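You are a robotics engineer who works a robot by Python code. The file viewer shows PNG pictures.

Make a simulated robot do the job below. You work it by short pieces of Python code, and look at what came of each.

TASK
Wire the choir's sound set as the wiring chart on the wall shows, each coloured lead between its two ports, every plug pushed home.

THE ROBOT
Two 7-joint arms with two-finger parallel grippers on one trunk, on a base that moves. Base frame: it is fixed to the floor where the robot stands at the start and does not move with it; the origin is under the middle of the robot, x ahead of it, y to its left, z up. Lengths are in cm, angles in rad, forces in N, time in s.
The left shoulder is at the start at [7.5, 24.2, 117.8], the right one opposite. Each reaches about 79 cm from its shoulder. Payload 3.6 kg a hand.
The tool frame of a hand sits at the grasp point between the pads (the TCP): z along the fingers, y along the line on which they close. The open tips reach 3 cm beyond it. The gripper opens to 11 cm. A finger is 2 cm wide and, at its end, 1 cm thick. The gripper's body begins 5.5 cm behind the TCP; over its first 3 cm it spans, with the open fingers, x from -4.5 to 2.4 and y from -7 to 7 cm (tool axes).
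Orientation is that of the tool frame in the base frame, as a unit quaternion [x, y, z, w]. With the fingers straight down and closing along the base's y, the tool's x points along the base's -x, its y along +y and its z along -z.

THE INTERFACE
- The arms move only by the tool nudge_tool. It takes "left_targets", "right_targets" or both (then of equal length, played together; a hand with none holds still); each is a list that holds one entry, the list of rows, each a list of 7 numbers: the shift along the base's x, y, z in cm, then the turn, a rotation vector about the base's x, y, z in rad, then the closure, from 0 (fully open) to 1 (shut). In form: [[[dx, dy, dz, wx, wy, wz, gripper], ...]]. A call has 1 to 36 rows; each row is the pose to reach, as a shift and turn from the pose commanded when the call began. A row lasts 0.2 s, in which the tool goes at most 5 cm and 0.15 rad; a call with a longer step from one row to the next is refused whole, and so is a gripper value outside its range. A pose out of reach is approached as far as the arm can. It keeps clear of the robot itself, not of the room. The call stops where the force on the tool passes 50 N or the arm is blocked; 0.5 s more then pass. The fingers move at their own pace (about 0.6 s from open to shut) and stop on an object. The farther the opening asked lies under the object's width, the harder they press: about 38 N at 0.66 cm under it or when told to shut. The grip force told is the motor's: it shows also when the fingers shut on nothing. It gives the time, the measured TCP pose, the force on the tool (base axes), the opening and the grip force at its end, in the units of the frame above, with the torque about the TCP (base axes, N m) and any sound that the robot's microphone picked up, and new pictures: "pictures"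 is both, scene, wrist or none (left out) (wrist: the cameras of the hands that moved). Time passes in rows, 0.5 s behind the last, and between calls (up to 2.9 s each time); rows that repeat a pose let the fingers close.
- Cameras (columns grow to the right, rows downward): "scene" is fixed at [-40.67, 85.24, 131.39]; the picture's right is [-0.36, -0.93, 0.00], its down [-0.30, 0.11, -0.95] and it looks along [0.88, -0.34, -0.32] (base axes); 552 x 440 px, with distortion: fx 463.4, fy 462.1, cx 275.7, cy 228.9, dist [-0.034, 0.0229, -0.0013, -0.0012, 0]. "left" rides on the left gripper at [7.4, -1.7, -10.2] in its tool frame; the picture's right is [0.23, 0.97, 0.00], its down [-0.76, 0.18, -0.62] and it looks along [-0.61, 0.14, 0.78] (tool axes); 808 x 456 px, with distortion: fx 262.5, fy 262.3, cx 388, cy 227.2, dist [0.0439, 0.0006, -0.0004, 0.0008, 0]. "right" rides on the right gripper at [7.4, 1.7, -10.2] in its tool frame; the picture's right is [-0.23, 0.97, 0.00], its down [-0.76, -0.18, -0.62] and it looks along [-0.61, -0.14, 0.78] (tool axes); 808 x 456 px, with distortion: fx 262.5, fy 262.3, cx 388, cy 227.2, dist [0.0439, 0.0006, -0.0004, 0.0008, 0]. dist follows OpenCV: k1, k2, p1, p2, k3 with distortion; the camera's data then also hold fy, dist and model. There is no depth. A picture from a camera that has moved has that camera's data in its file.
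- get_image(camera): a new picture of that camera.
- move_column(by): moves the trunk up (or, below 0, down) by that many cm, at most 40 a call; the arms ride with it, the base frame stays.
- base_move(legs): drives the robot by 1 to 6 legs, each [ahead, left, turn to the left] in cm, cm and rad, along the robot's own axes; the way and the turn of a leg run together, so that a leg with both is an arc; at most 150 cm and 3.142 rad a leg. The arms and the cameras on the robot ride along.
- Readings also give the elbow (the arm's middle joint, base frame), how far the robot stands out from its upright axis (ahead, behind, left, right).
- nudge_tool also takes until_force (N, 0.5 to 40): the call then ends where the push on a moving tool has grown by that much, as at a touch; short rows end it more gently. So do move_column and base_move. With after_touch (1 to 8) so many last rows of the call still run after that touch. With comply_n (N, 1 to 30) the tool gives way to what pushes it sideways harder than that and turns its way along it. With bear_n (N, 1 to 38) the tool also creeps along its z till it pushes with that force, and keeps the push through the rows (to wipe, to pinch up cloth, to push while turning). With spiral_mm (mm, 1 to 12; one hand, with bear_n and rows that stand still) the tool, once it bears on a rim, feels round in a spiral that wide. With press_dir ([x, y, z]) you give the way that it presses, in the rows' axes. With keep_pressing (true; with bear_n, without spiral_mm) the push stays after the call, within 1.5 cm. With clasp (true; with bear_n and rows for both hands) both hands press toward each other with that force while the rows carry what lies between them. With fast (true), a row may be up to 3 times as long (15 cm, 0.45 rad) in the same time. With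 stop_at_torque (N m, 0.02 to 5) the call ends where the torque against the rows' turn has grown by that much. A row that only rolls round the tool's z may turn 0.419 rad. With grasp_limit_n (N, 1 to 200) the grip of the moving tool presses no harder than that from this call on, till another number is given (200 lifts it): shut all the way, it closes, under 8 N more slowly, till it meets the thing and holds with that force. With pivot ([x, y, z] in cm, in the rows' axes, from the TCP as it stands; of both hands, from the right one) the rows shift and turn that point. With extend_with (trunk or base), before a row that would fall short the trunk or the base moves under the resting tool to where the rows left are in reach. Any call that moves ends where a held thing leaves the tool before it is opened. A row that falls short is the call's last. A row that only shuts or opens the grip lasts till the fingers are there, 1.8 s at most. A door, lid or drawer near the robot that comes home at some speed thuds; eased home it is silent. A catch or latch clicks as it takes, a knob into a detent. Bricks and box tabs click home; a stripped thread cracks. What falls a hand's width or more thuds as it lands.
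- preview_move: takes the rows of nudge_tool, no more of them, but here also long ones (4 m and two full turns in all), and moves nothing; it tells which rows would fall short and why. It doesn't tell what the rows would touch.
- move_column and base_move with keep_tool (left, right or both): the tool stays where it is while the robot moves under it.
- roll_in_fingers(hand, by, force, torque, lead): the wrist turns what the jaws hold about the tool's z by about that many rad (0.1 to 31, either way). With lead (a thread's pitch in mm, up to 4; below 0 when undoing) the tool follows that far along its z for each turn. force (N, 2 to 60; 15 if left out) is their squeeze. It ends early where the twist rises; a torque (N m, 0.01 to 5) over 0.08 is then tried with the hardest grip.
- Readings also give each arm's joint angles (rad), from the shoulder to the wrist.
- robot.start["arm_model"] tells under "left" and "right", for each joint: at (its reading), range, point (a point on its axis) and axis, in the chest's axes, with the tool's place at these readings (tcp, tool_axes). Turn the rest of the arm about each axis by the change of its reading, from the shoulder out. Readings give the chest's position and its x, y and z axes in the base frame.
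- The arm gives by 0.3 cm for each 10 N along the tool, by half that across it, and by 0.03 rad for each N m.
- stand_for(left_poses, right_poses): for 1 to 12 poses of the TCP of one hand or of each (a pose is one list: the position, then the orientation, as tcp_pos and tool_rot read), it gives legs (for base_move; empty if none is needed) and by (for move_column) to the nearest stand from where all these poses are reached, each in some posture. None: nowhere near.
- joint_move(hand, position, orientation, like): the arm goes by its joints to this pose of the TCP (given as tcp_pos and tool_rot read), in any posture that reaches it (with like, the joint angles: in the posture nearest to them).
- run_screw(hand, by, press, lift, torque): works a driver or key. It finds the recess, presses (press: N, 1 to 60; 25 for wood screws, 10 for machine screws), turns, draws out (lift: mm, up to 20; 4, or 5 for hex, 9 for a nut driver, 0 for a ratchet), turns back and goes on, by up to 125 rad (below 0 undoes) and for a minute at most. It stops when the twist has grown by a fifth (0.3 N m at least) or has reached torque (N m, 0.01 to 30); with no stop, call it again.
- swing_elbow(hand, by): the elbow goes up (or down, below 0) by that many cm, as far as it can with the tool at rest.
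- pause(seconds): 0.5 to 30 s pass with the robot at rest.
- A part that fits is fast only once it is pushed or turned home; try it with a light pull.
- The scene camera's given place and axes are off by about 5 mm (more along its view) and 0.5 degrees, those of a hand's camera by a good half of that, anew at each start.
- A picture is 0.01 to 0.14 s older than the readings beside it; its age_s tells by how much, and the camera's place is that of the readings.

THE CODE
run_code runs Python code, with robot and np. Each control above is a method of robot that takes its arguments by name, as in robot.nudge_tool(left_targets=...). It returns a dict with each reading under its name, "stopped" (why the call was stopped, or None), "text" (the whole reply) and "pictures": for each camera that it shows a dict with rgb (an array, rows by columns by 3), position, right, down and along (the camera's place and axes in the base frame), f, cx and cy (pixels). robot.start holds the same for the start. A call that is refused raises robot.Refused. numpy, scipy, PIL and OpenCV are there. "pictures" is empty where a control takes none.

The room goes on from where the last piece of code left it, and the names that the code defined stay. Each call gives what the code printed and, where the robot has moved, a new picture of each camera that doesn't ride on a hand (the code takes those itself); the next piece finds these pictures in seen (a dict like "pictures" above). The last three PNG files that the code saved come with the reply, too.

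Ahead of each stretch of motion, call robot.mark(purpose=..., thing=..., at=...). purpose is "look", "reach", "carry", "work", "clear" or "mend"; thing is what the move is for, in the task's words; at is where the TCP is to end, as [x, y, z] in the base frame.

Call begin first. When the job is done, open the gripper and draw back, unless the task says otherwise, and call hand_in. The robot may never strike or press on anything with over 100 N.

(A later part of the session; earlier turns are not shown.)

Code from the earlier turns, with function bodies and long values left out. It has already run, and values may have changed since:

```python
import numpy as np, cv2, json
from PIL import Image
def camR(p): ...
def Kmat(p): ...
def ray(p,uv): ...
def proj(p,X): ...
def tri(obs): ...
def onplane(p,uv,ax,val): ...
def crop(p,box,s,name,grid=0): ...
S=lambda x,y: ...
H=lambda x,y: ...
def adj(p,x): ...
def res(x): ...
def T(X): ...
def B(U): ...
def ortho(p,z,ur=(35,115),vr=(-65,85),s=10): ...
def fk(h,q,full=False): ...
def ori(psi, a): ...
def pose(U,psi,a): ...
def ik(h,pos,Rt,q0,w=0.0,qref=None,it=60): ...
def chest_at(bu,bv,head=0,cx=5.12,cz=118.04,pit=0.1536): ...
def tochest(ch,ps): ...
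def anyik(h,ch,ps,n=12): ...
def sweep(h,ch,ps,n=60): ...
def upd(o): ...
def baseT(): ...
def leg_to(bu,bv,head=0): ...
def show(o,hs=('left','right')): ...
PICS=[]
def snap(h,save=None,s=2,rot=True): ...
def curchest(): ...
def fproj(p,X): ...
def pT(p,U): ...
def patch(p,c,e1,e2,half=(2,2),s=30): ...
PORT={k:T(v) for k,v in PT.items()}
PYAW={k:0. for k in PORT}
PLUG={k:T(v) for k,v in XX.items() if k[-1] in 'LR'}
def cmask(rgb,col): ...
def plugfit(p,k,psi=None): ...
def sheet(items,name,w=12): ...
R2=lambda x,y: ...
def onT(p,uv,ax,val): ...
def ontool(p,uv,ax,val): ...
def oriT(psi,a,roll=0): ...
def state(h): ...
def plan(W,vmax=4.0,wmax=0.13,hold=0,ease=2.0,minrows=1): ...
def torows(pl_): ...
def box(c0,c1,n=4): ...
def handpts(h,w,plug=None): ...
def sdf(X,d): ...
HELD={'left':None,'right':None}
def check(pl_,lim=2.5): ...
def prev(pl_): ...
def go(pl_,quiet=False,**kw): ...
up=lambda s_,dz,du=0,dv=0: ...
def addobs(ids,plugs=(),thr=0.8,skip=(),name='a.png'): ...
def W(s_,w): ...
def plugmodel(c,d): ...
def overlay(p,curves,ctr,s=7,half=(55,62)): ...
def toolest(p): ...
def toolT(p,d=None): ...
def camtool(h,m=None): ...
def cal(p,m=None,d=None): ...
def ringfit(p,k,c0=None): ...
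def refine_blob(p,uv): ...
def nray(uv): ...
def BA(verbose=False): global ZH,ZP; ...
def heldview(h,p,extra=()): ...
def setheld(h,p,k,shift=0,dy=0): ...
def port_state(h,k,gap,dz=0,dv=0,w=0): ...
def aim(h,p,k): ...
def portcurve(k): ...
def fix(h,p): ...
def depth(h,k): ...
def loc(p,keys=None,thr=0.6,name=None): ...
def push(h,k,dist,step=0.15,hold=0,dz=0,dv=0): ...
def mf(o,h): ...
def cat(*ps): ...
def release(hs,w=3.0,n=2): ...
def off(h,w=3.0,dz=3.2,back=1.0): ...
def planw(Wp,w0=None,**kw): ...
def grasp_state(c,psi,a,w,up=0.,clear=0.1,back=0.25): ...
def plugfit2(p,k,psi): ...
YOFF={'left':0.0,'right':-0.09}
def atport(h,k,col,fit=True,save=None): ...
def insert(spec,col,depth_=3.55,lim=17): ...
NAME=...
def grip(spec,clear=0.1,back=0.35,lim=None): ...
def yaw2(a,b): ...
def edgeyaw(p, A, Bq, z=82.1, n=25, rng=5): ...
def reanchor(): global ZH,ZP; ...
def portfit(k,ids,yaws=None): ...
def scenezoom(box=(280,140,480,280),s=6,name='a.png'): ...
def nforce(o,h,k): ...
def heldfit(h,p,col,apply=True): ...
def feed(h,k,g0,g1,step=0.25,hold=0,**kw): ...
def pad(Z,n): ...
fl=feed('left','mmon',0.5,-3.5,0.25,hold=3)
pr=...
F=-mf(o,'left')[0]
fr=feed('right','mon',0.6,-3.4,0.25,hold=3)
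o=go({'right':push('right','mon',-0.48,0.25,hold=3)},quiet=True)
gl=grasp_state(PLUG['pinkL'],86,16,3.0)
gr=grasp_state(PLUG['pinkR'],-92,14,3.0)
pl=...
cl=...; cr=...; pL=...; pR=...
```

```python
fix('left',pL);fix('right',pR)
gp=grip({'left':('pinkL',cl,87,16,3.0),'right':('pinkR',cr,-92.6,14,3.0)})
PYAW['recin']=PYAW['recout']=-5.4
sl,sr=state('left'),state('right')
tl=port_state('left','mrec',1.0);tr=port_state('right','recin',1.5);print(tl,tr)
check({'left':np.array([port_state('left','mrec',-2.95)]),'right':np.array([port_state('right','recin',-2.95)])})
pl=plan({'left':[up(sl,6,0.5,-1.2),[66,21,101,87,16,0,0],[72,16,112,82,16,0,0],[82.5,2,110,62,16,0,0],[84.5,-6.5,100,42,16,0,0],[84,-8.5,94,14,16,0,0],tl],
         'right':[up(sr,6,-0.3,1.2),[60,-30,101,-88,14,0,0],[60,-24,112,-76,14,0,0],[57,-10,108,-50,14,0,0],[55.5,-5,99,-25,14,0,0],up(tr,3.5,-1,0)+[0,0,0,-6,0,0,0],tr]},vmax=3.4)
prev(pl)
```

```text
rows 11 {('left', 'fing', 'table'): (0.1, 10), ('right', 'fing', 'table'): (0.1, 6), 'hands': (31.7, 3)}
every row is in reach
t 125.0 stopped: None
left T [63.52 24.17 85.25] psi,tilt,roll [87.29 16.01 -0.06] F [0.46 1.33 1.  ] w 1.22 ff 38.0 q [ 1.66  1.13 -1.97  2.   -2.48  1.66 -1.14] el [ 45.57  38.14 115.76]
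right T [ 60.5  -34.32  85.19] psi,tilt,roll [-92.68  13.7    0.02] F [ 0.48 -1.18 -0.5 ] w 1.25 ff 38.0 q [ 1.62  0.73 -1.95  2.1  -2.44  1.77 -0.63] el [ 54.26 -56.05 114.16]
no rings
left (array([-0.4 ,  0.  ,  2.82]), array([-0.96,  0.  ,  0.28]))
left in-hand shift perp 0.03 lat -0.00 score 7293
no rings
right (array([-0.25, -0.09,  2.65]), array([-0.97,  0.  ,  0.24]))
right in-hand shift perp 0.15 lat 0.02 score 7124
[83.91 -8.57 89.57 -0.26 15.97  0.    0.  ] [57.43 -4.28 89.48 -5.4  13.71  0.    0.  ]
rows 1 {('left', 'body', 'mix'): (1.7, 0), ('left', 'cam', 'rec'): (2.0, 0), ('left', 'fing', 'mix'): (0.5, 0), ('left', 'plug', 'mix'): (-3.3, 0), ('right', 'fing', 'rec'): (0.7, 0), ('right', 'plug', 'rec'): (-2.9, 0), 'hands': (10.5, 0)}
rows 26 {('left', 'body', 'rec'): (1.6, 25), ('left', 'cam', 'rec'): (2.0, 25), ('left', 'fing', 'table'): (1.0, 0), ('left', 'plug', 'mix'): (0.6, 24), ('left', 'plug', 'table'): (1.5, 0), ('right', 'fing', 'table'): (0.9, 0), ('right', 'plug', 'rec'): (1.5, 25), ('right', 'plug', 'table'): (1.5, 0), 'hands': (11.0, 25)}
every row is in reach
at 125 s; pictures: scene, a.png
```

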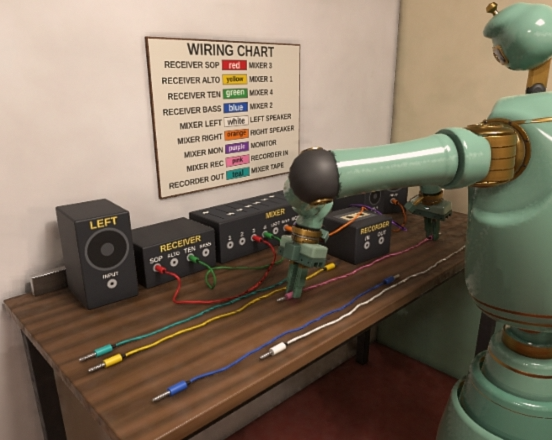

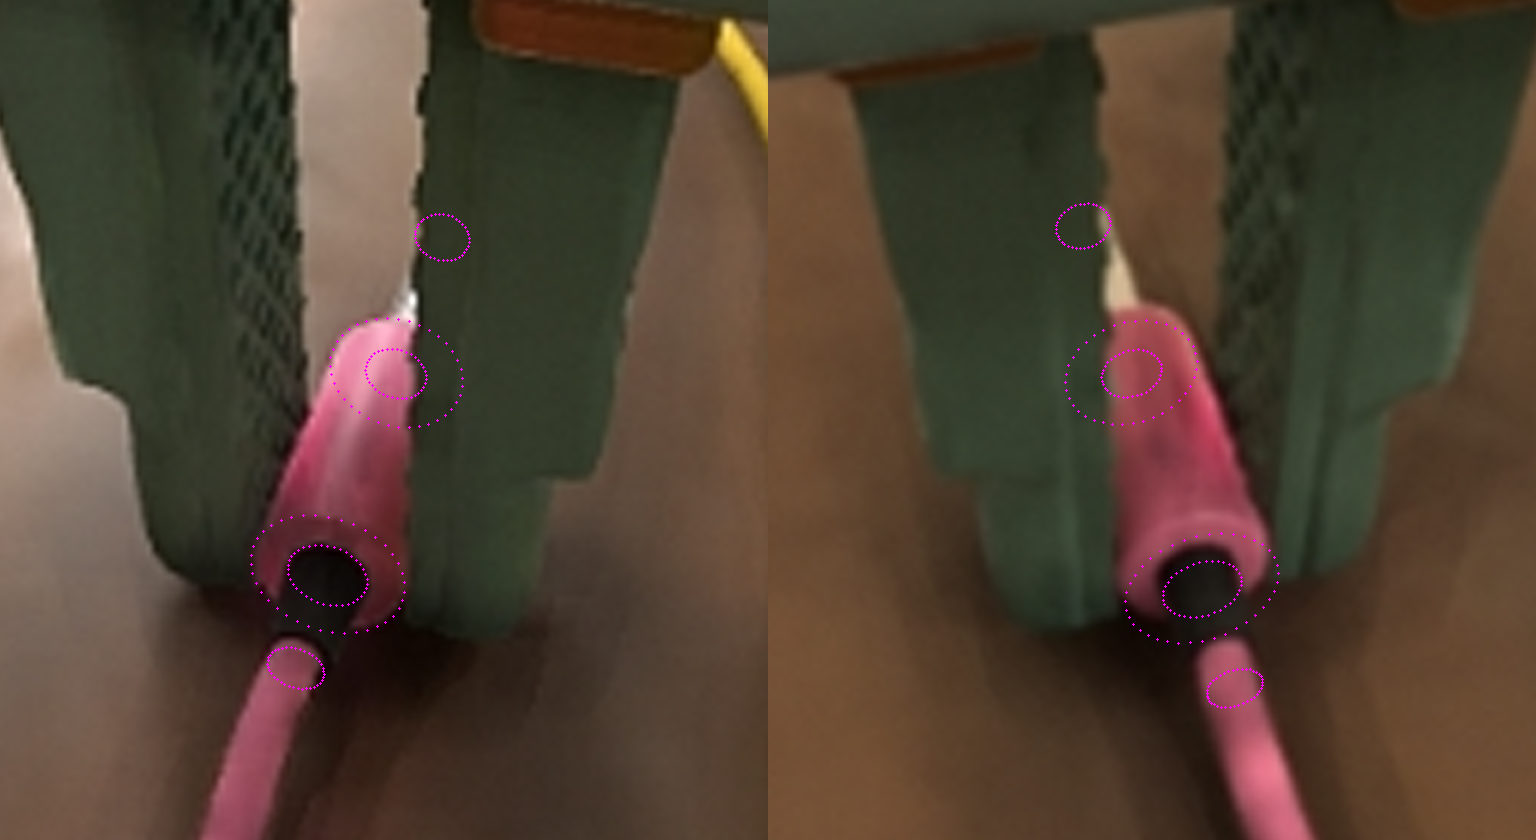

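```python
setheld('right',gp['right'],'pinkR',shift=0.2,dy=YOFF['right']);heldfit('right',gp['right'],'pink')
tl=port_state('left','mrec',1.0);tr=port_state('right','recin',1.5)
pl=plan({'left':[up(sl,6,0.5,-1.2),[66,21,101,87,16,0,0],[72,16,112,82,16,0,0],[82.5,2,110,62,16,0,0],[84.5,-6.5,100,42,16,0,0],[84,-8.5,94,14,16,0,0],tl],
         'right':[up(sr,6,-0.3,1.2),[60,-30,101,-88,14,0,0],[60,-24,112,-76,14,0,0],[57,-10,108,-50,14,0,0],[55.5,-5,99,-25,14,0,0],up(tr,3.5,-1,0)+[0,0,0,-6,0,0,0],tr]},vmax=3.4)
robot.mark(purpose='carry',thing='pink lead to MIXER REC and RECORDER IN',at=list(map(float,B(tl[:3]))))
go(pl)
pL=atport('left','mrec','pink',fit=False,save='a.png');pR=snap('right','b.png')
heldfit('right',pR,'pink');portfit('recout',[1,3,pR['id']]);loc(pR,['recout']);fix('right',pR);aim('right',pR,'recin')
Image.fromarray(np.hstack([heldview('left',pL,portcurve('mrec')),heldview('right',pR,portcurve('recin'))])).save('c.png')
```

```text
right (array([-0.44, -0.09,  2.7 ]), array([-0.97,  0.  ,  0.24]))
right in-hand shift perp 0.00 lat -0.01 score 7144
t 130.7 stopped: None
left T [83.86 -8.54 89.55] psi,tilt,roll [-0.29 16.14 -0.2 ] F [0.52 0.21 0.2 ] w 1.22 ff 37.7 q [ 1.66  0.16 -1.8   1.14 -2.18  1.4  -2.48] el [ 60.83  13.4  114.9 ]
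right T [57.12 -4.21 89.33] psi,tilt,roll [-5.51 13.7  -0.13] F [ 0.09 -0.04  0.  ] w 1.25 ff 38.8 q [ 1.81 -0.16 -1.93  1.81 -2.26  1.56 -1.48] el [ 59.86 -29.35 118.81]
loc 61 ['m1', 'mtape'] d [ 0.1  -0.15  0.02] rms px 0.06
left mrec gap 0.96  left 0.16  up -0.02 yaw -0.10 pitch 0.07
right in-hand shift perp 0.02 lat 0.03 score 7075
recout -5.4 [ 63.56 -10.98  86.96] cost 0.0 [(1, np.float64(1.084)), (3, np.float64(1.056))]
no rings
right recin gap 1.55  left -0.03  up 0.03 yaw -0.12 pitch 0.09
at 131 s; pictures: scene, a.png, b.png, c.png
```

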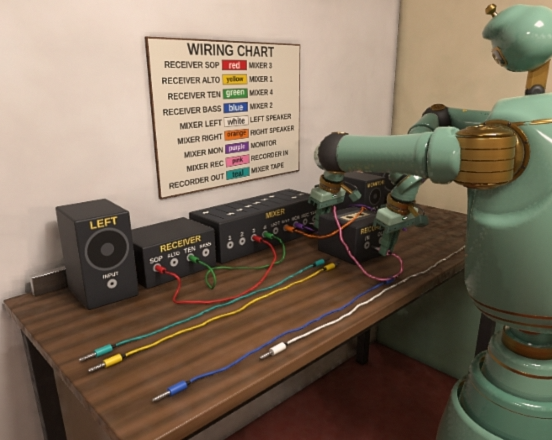

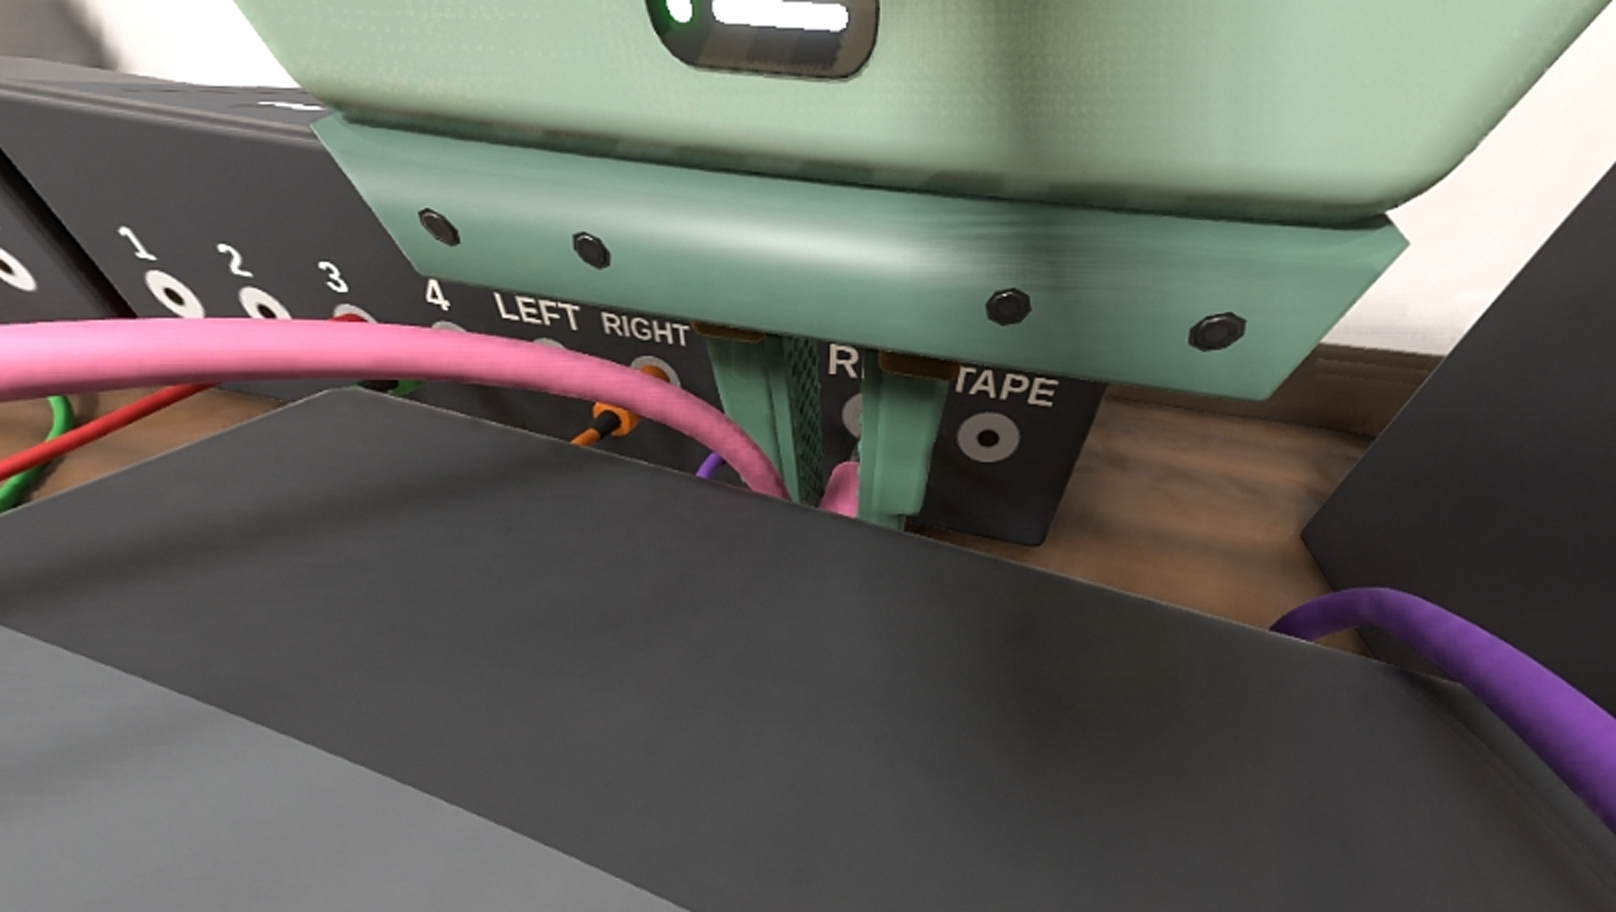

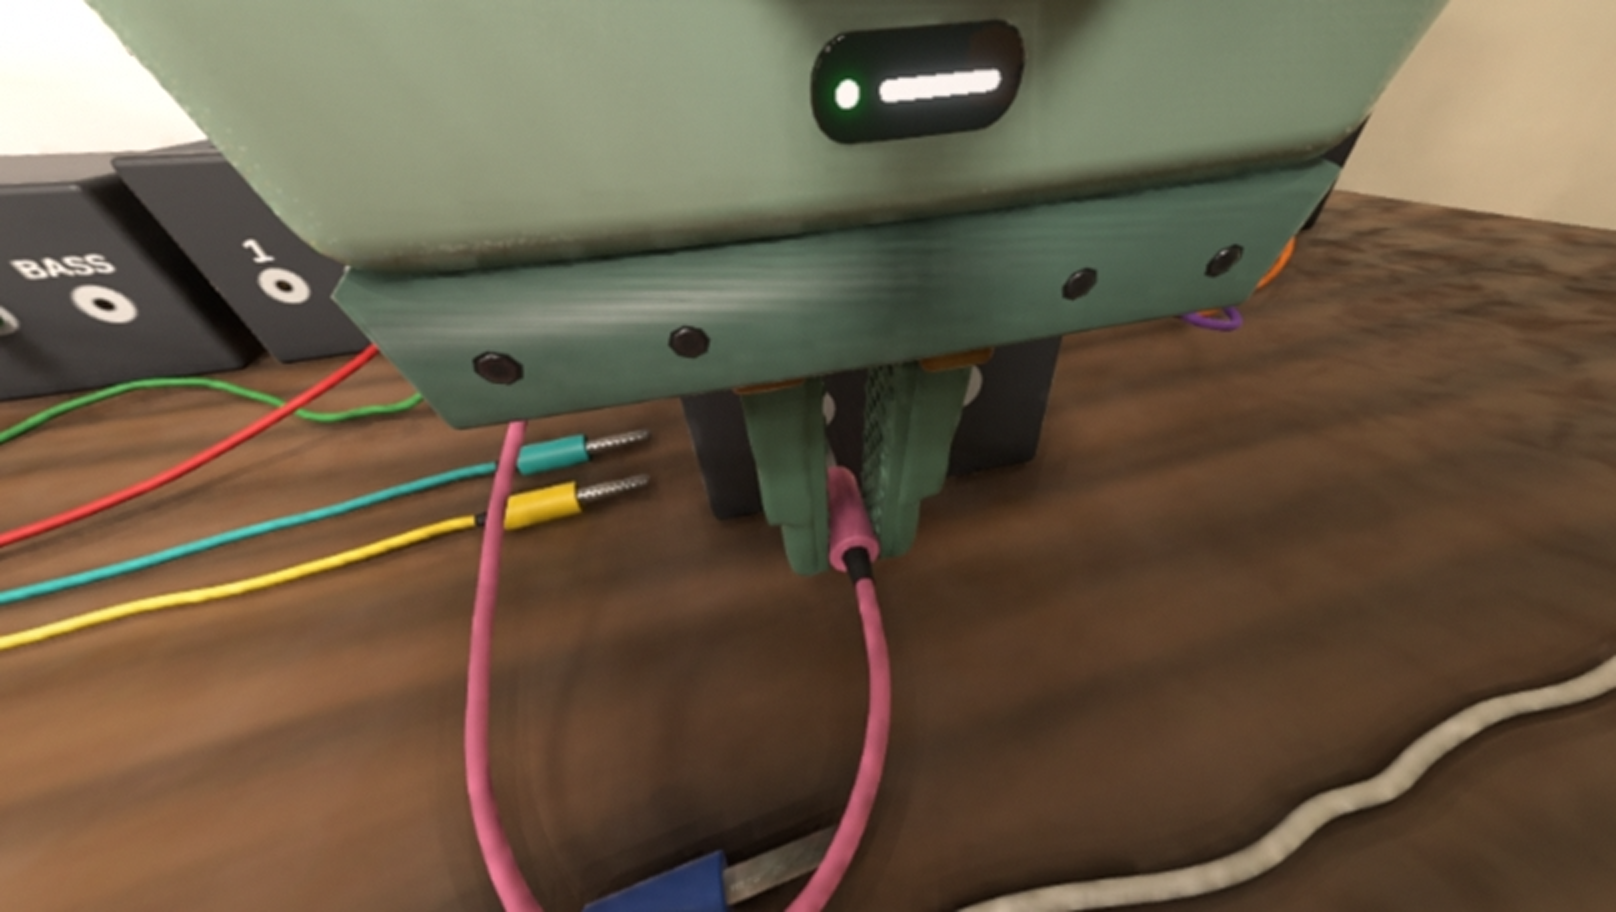

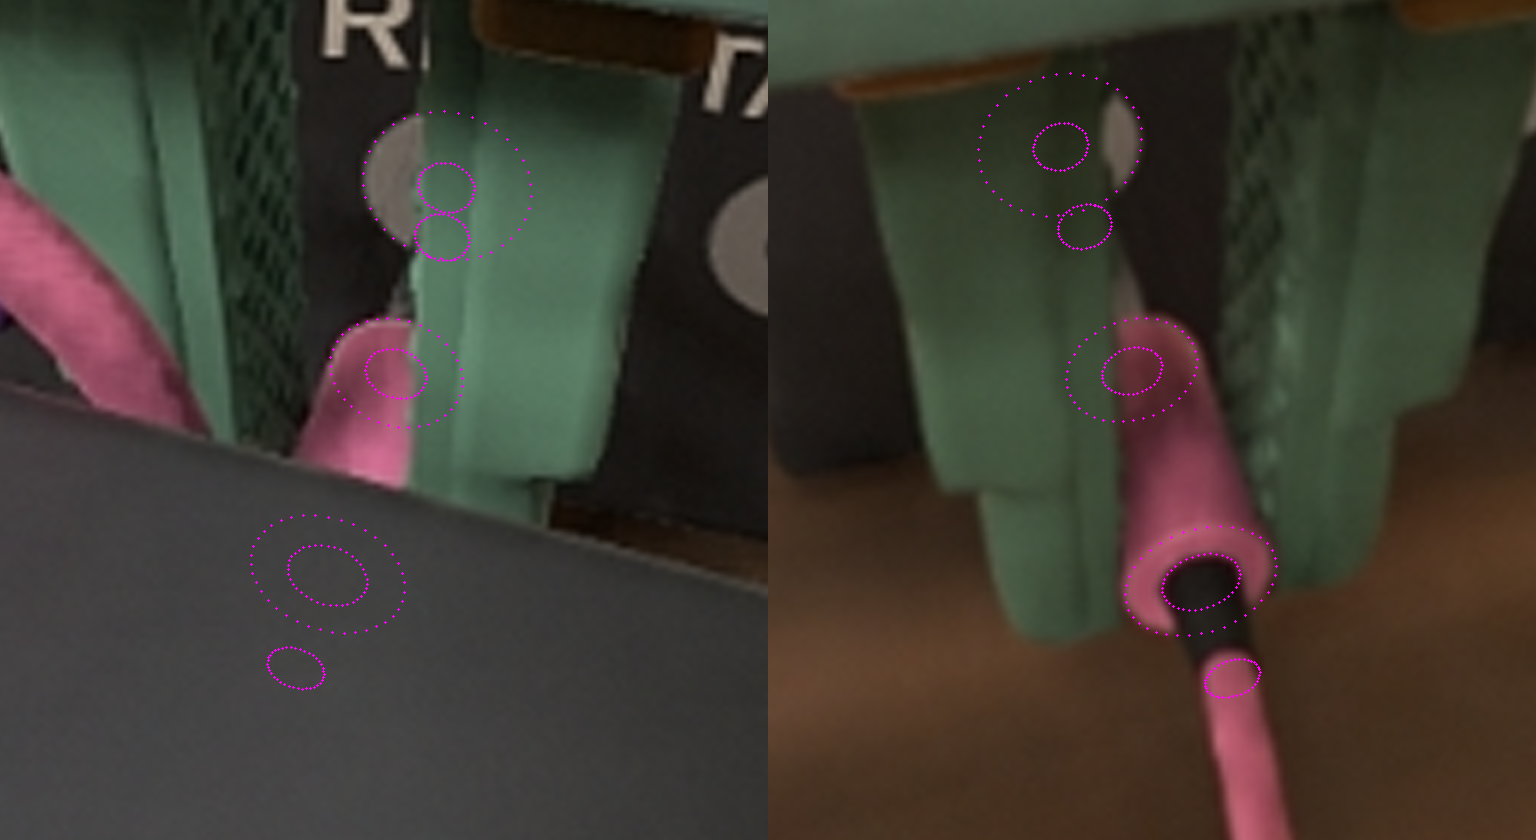

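```python
loc(pR,['bass','m1']);fix('right',pR);aim('right',pR,'recin')
print(edgeyaw(pR,(955,472),(1030,460)),yaw2(onT(pR,R2(722,519),2,82.1),onT(pR,R2(1030,460),2,82.1)))
Image.fromarray(heldview('right',pR,portcurve('recin'))).save('c.png')
def insert(spec,col,depth_=3.5,lim=17,pull=True):
    pl={h:feed(h,k,0.55,-depth_,0.25,hold=3) for h,k in spec.items()}
    robot.mark(purpose='work',thing=col+' plug into '+' and '.join(NAME[k] for k in spec.values()),at=list(map(float,B(next(iter(pl.values()))[-1][:3]))))
    o=go(pl,until_force=lim);ok=str(o.get('heard')).count('snap')>=len(spec);F={};D={}
    for h,k in spec.items():
        y=np.radians(PYAW[k]);f=T(o[h+'_force']) if o['stopped'] else mf(o,h)
        F[h]=-(f[0]*np.cos(y)+f[1]*np.sin(y));p=snap(h);loc(p);fix(h,p);aim(h,p,k);D[h]=depth(h,k)[0];ok&=D[h]>2.7
    print('push',F,'depth',D)
    if ok and pull:
        st_=23 if len(spec)==1 else 18
        o=go({h:push(h,k,-(F[h]+3)/st_,(F[h]+3)/st_/2+1e-6,hold=3) for h,k in spec.items()},quiet=True);print('pull',{h:nforce(o,h,k) for h,k in spec.items()})
    ims=[]
    for h,k in spec.items():
        p=snap(h,'a.png' if h=='left' else 'b.png');loc(p);fix(h,p);aim(h,p,k);heldfit(h,p,col,False);ims.append(heldview(h,p,portcurve(k)))
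    Image.fromarray(np.hstack(ims)).save('c.png');return ok
```

```text
loc 62 ['bass', 'm1'] d [ 0.04 -0.06  0.01] rms px 0.06
right recin gap 1.50  left 0.03  up 0.03 yaw -0.16 pitch 0.09
(-5.3, array([ 63.62, -11.78,  82.1 ]), array([ 63.39, -14.71,  82.1 ]), 0.03) -5.483131279327423
at 131 s; pictures: c.png
```

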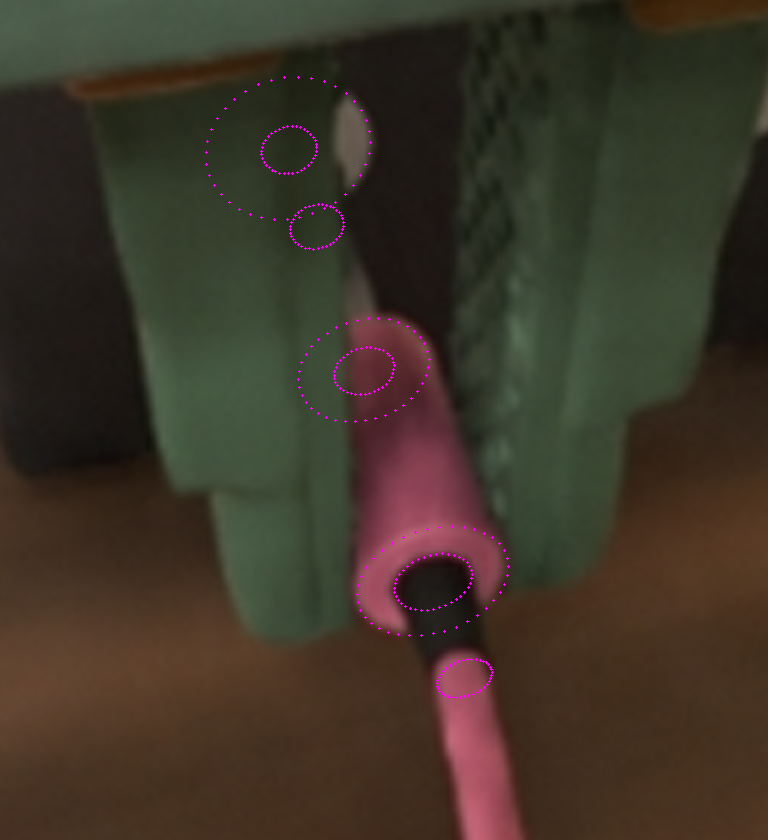

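```python
print(insert({'left':'mrec','right':'recin'},'pink'))
```

```text
t 135.2 stopped: None
left T [87.76 -8.52 89.59] psi,tilt,roll [-0.23 15.29  0.2 ] F [-12.64   2.22   1.2 ] w 1.22 ff 37.8 q [ 1.63  0.02 -1.78  0.79 -2.09  1.39 -2.71] el [ 60.78   8.92 114.  ]
right T [61.68 -4.44 89.39] psi,tilt,roll [-5.07 13.03  0.04] F [-9.68  1.51 -3.3 ] w 1.25 ff 38.4 q [ 1.79 -0.11 -1.93  1.69 -2.22  1.52 -1.64] el [ 60.55 -31.   118.4 ]
heard snap, snap
loc 63 ['m1', 'm2', 'mleft', 'mtape'] d [ 0.06 -0.09  0.05] rms px 0.10
left mrec gap -2.89  left -0.01  up 0.02 yaw 0.17 pitch -0.68
loc 64 ['bass', 'm1', 'recout'] d [-0.19 -0.23  0.04] rms px 0.18
right recin gap -2.82  left -0.02  up 0.07 yaw 0.32 pitch -0.77
push {'left': np.float64(12.505691871785134), 'right': np.float64(9.63062985658177)} depth {'left': np.float64(2.889696391783114), 'right': np.float64(2.8195920747669074)}
pull {'left': array([-4.91, -0.91, -0.04]), 'right': array([ 1.99,  1.57, -2.18])}
loc 65 ['m1', 'm2', 'mleft', 'mtape'] d [ 0.01 -0.15  0.  ] rms px 0.10
left mrec gap -2.89  left -0.01  up -0.01 yaw -0.02 pitch 0.37
left in-hand shift perp -0.01 lat -0.02 score 7422
loc 66 ['bass', 'm1', 'recout'] d [-0.19 -0.17  0.11] rms px 0.21
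right recin gap -2.77  left -0.05  up 0.00 yaw 0.18 pitch -0.28
right in-hand shift perp -0.02 lat 0.01 score 7101
True
at 136 s; pictures: scene, a.png, b.png, c.png
```

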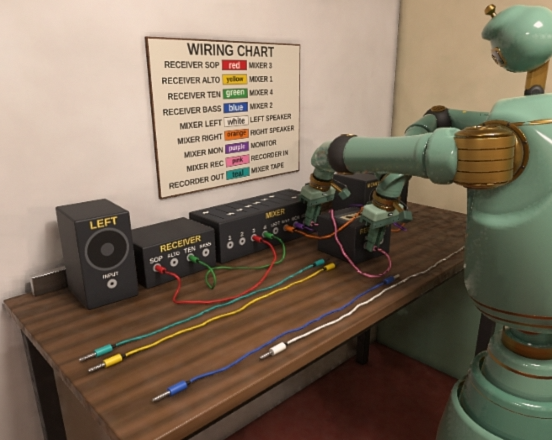

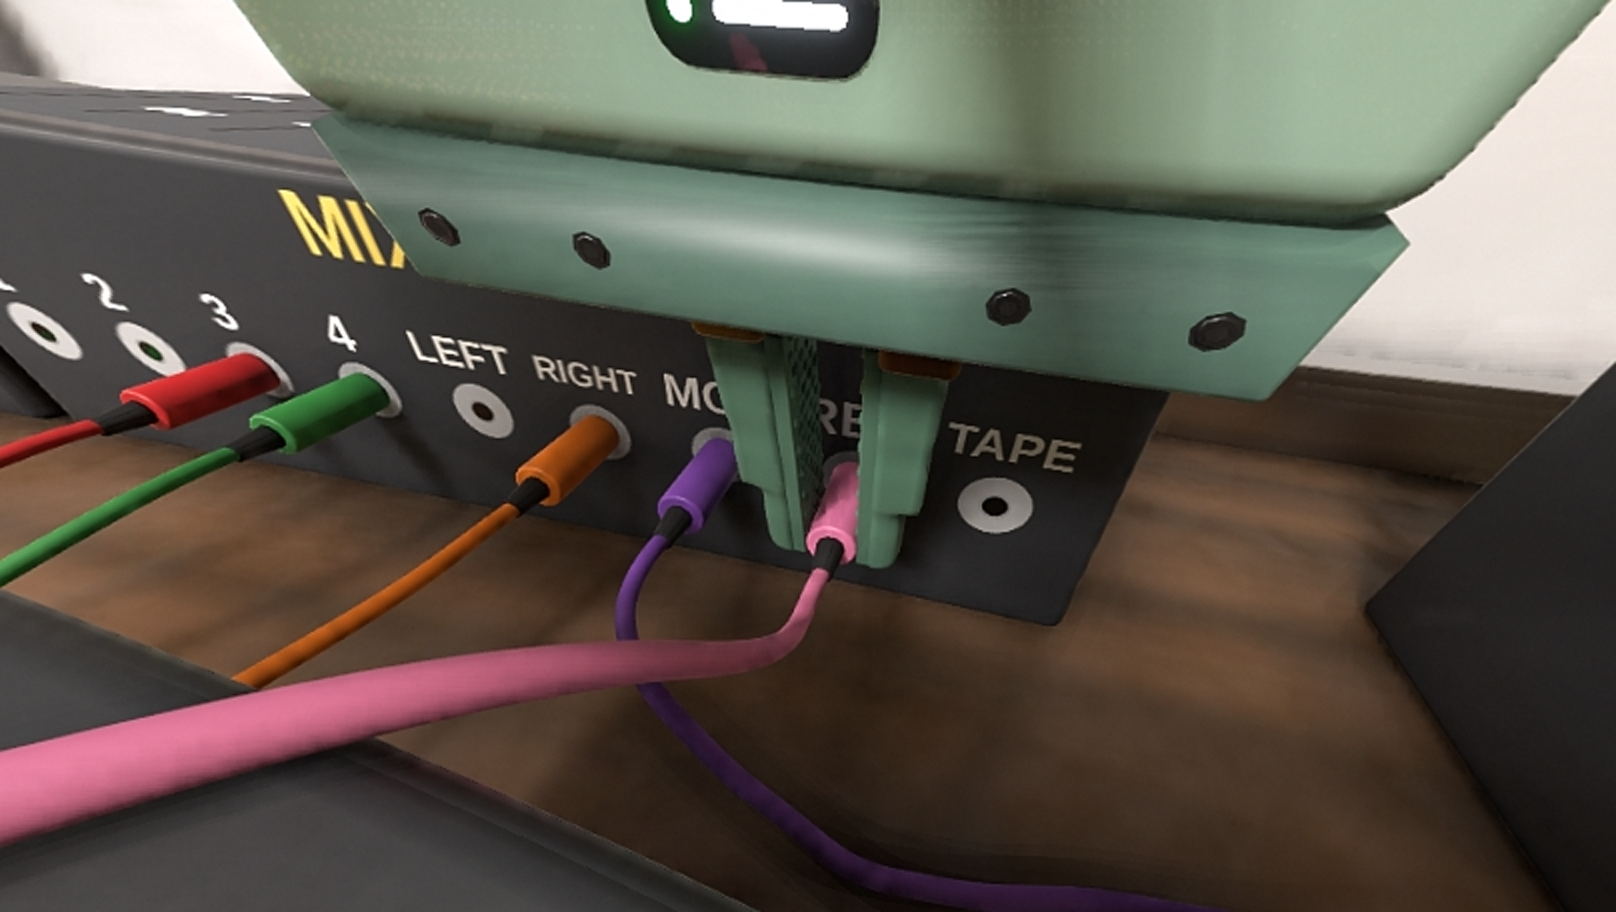

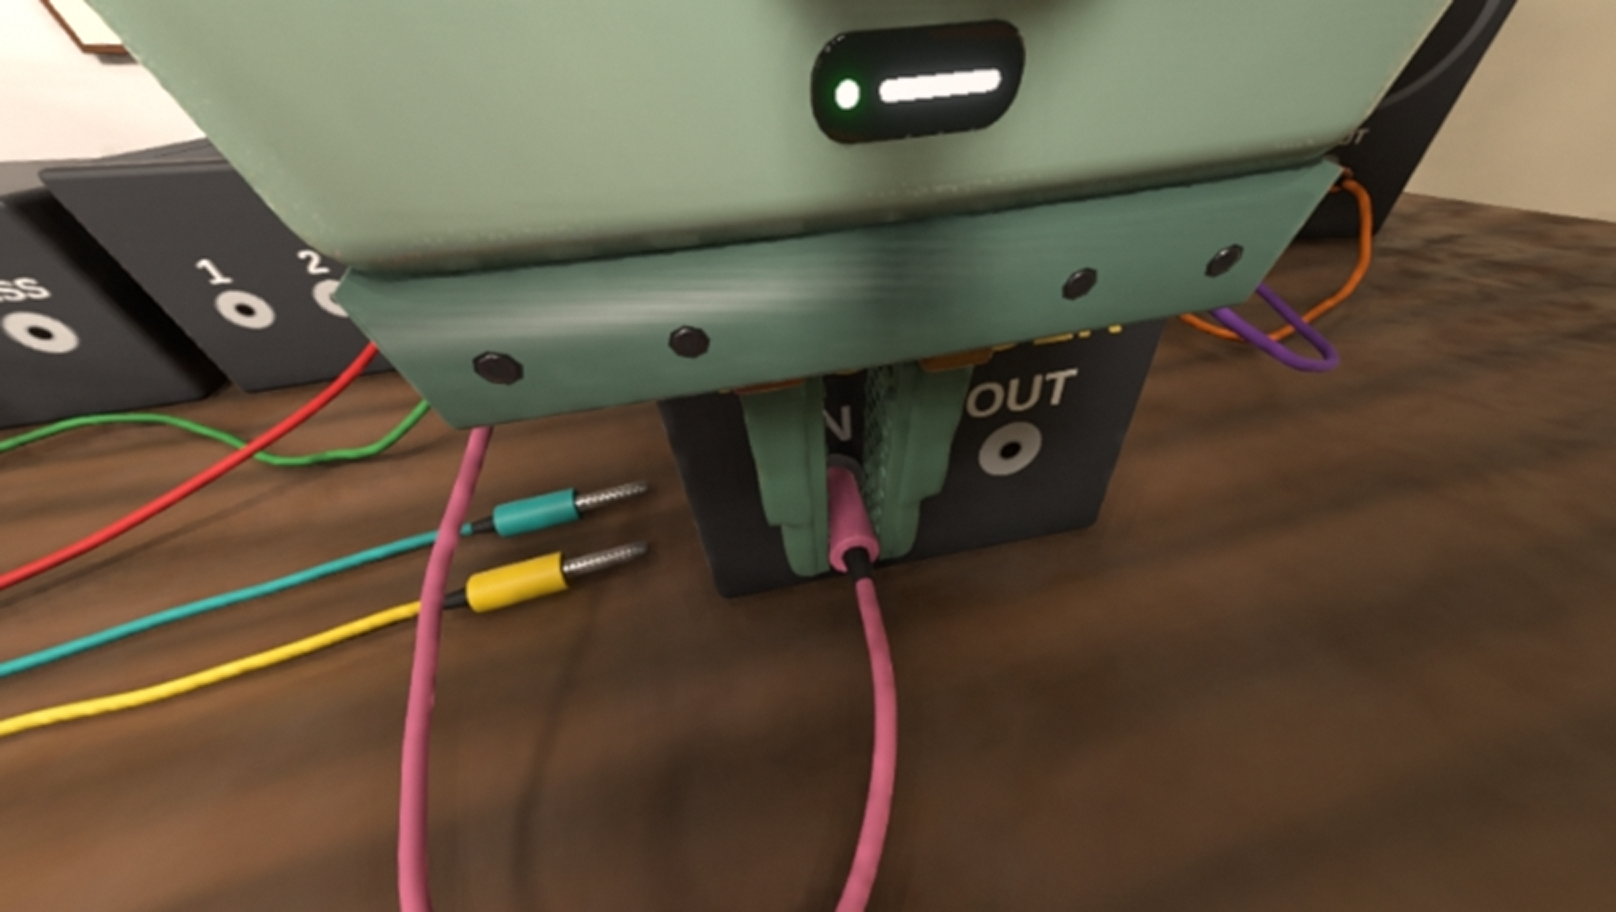

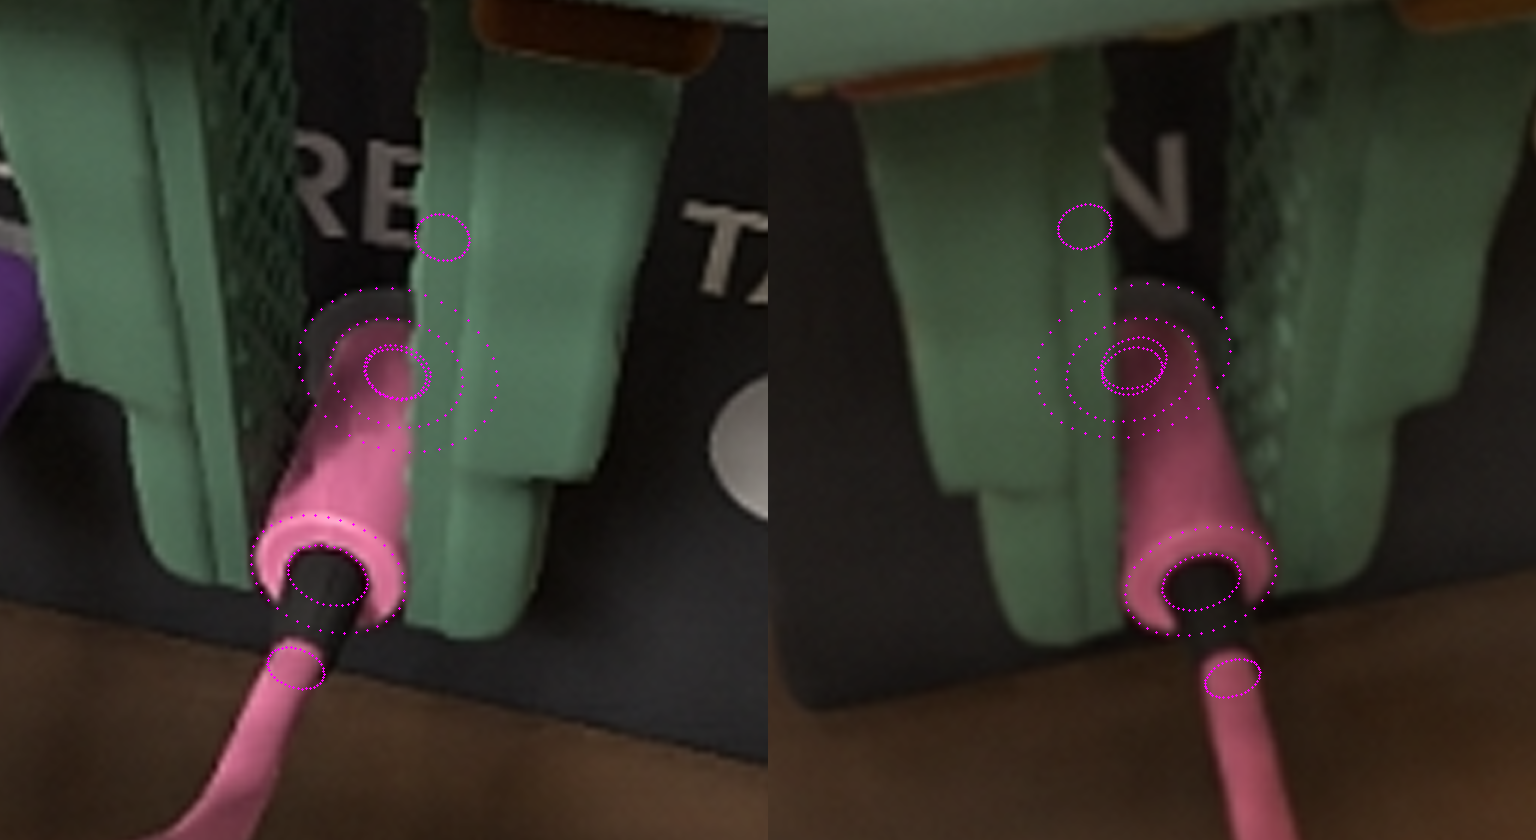

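```python
o=go({'right':push('right','recin',-0.28,0.14,hold=3)},quiet=True);print('pull',nforce(o,'right','recin'))
pR=snap('right');loc(pR,['bass','m1']);r=ringfit(pR,'recout');print('OUT ring seen at',r[2],PORT['recout']);loc(pR,['recout']);aim('right',pR,'recin')
Image.fromarray(heldview('right',pR,portcurve('recin'))).save('c.png')
HELD['left']=HELD['right']=None
gl=grasp_state(PLUG['tealL'],90,14,3.0);gr=grasp_state(PLUG['tealR'],-90,16,3.0)
for bv in [10,14]:
    dv=baseT()[0][1]-bv
    pl=cat(release(['left','right']),planw({'left':[off('left',dz=6),[82,3,104,20,16,0,3],up(gl,16,0,dv),up(gl,0,0,dv)],'right':[off('right',back=1,dz=6),[63,-8,103,-30,14,0,3],up(gr,19,0,dv),up(gr,0,0,dv)]},{'left':3,'right':3}))
    print(bv,len(pl['left']),robot.preview_move(**torows(pl))['text'])
```

```text
pull [-6.62  2.15 -3.7 ]
loc 67 ['bass', 'm1'] d [ 0.03 -0.03  0.03] rms px 0.04
OUT ring seen at [ 63.59 -10.67  87.07] [ 63.56 -10.98  86.96]
loc 67 ['recout'] d [-0.08 -0.26  0.  ] rms px 0.07
right recin gap -2.86  left 0.01  up 0.08 yaw 0.14 pitch 0.01
10 27 every row is in reach
14 28 every row is in reach
at 137 s; pictures: scene, c.png
```

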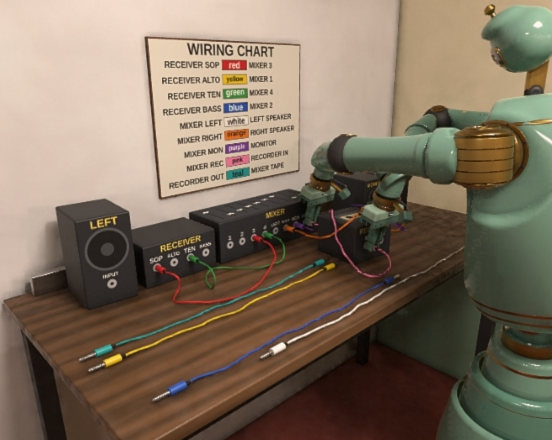

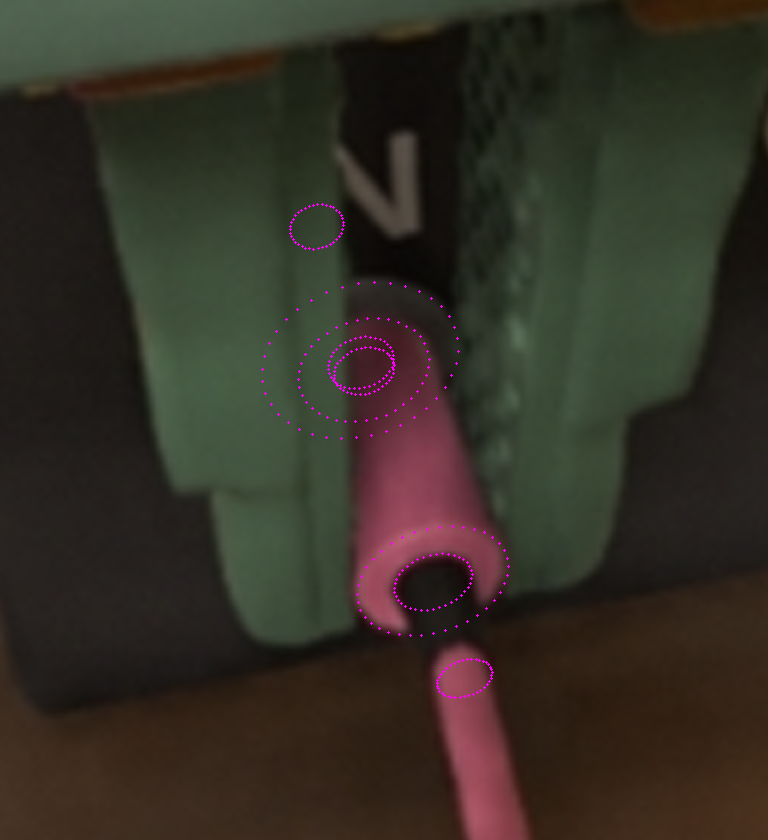

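```python
def zoomraw(p,c,half=(28,34),s=9):
    x0,y0=c[0]-half[0],c[1]-half[1];im=cv2.warpAffine(p['rgb'],np.array([[s,0,-s*x0],[0,s,-s*y0]],float),(2*half[0]*s,2*half[1]*s),flags=cv2.INTER_CUBIC)
    return (255*(im[::-1,::-1]/255.)**0.55).astype('u1')
Image.fromarray(np.hstack([zoomraw(PICS[i],(385,222)) for i in (64,66,67)])).save('a.png')
for i in (64,66,67):
    g=PICS[i]['rgb'][205:240,382:386].astype(float).mean(1);print(i,np.round(g[:,0]).astype(int).tolist());
    print('   OUT px',ringfit(PICS[i],'recout')[0])
```

```text
64 [106, 104, 101, 97, 94, 91, 89, 87, 83, 80, 77, 74, 73, 70, 64, 57, 43, 36, 35, 36, 39, 38, 27, 13, 10, 11, 10, 11, 11, 10, 28, 56, 61, 62, 62]
   OUT px [302.42 230.26]
66 [107, 104, 102, 100, 96, 93, 92, 88, 86, 84, 81, 79, 77, 74, 68, 58, 44, 37, 35, 38, 40, 40, 30, 16, 9, 10, 11, 11, 12, 11, 22, 47, 62, 64, 64]
   OUT px [302.37 230.64]
67 [106, 103, 98, 94, 91, 88, 86, 84, 82, 78, 75, 74, 73, 72, 66, 58, 47, 40, 38, 38, 40, 41, 34, 18, 11, 11, 11, 11, 12, 12, 18, 43, 68, 72, 72]
   OUT px [302.41 230.79]
at 137 s; pictures: a.png
```

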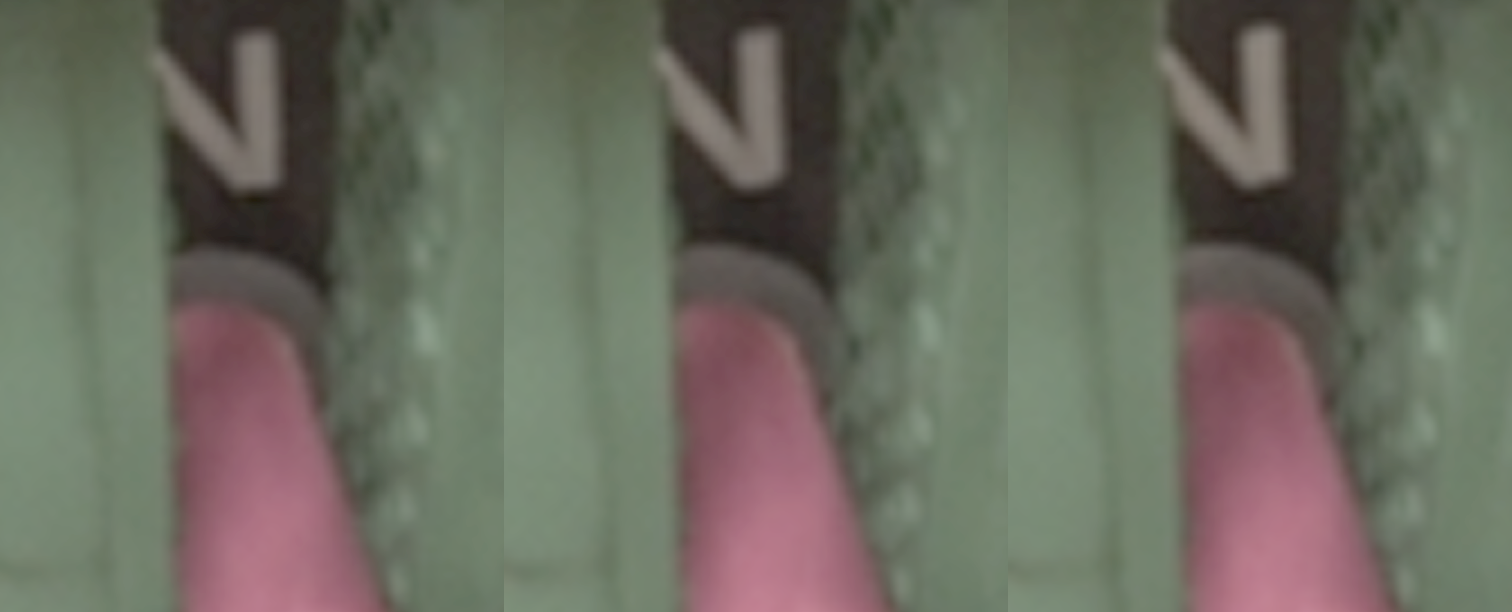

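```python
bv=12;dv=baseT()[0][1]-bv
pl=cat(release(['left','right']),planw({'left':[off('left',dz=6.5),[82,4,104,20,16,0,3],up(gl,12,0,dv)],'right':[off('right',back=1,dz=6.5),[64,-9,103,-30,14,0,3],up(gr,19,0,dv)]},{'left':3,'right':3}))
if 'every row' in prev(pl):
    robot.mark(purpose='reach',thing='teal lead, both plugs',at=list(map(float,B(gl[:3]))))
    go(pl)
    o=upd(robot.base_move(legs=[leg_to(21.8,bv)]));show(o);print(baseT())
    pL=snap('left','a.png');pR=snap('right','b.png');scenezoom((270,180,430,300),7,'c.png')
```

```text
rows 20 {('left', 'body', 'mix'): (1.7, 1), ('left', 'cam', 'rec'): (1.8, 0), ('left', 'fing', 'mix'): (0.6, 0), ('right', 'fing', 'rec'): (1.0, 0), 'hands': (2.1, 8)}
every row is in reach
t 143.4 stopped: None
left T [71.84 40.68 97.13] psi,tilt,roll [89.86 13.28  0.13] F [-0.63  0.05  0.  ] w 3.07 ff 0.1 q [ 2.    1.21 -1.98  1.45 -2.24  1.79 -1.89] el [ 43.14  39.48 119.94]
right T [ 71.29 -17.99 104.44] psi,tilt,roll [-89.86  15.87  -0.27] F [ 0.18  0.68 -0.2 ] w 3.07 ff 0.0 q [ 2.07  0.15 -1.84  1.46 -1.98  2.04 -1.01] el [ 59.51 -39.14 126.59]
t 145.6 stopped: None
left T [71.99 65.56 97.44] psi,tilt,roll [89.54 13.45  0.13] F [-0.67 -0.04 -0.1 ] w 3.07 ff 0.1 q [ 2.    1.21 -1.98  1.45 -2.24  1.79 -1.89] el [ 43.2   64.48 119.77]
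right T [ 71.45   7.   104.64] psi,tilt,roll [-90.11  15.92  -0.07] F [ 0.08  0.18 -1.  ] w 3.07 ff 0.0 q [ 2.07  0.15 -1.84  1.47 -1.98  2.04 -1.01] el [ 59.58 -13.62 126.9 ]
(array([22.27, 12.3 ]), np.float64(-0.005917044748378453))
at 146 s; pictures: scene, a.png, b.png, c.png
```

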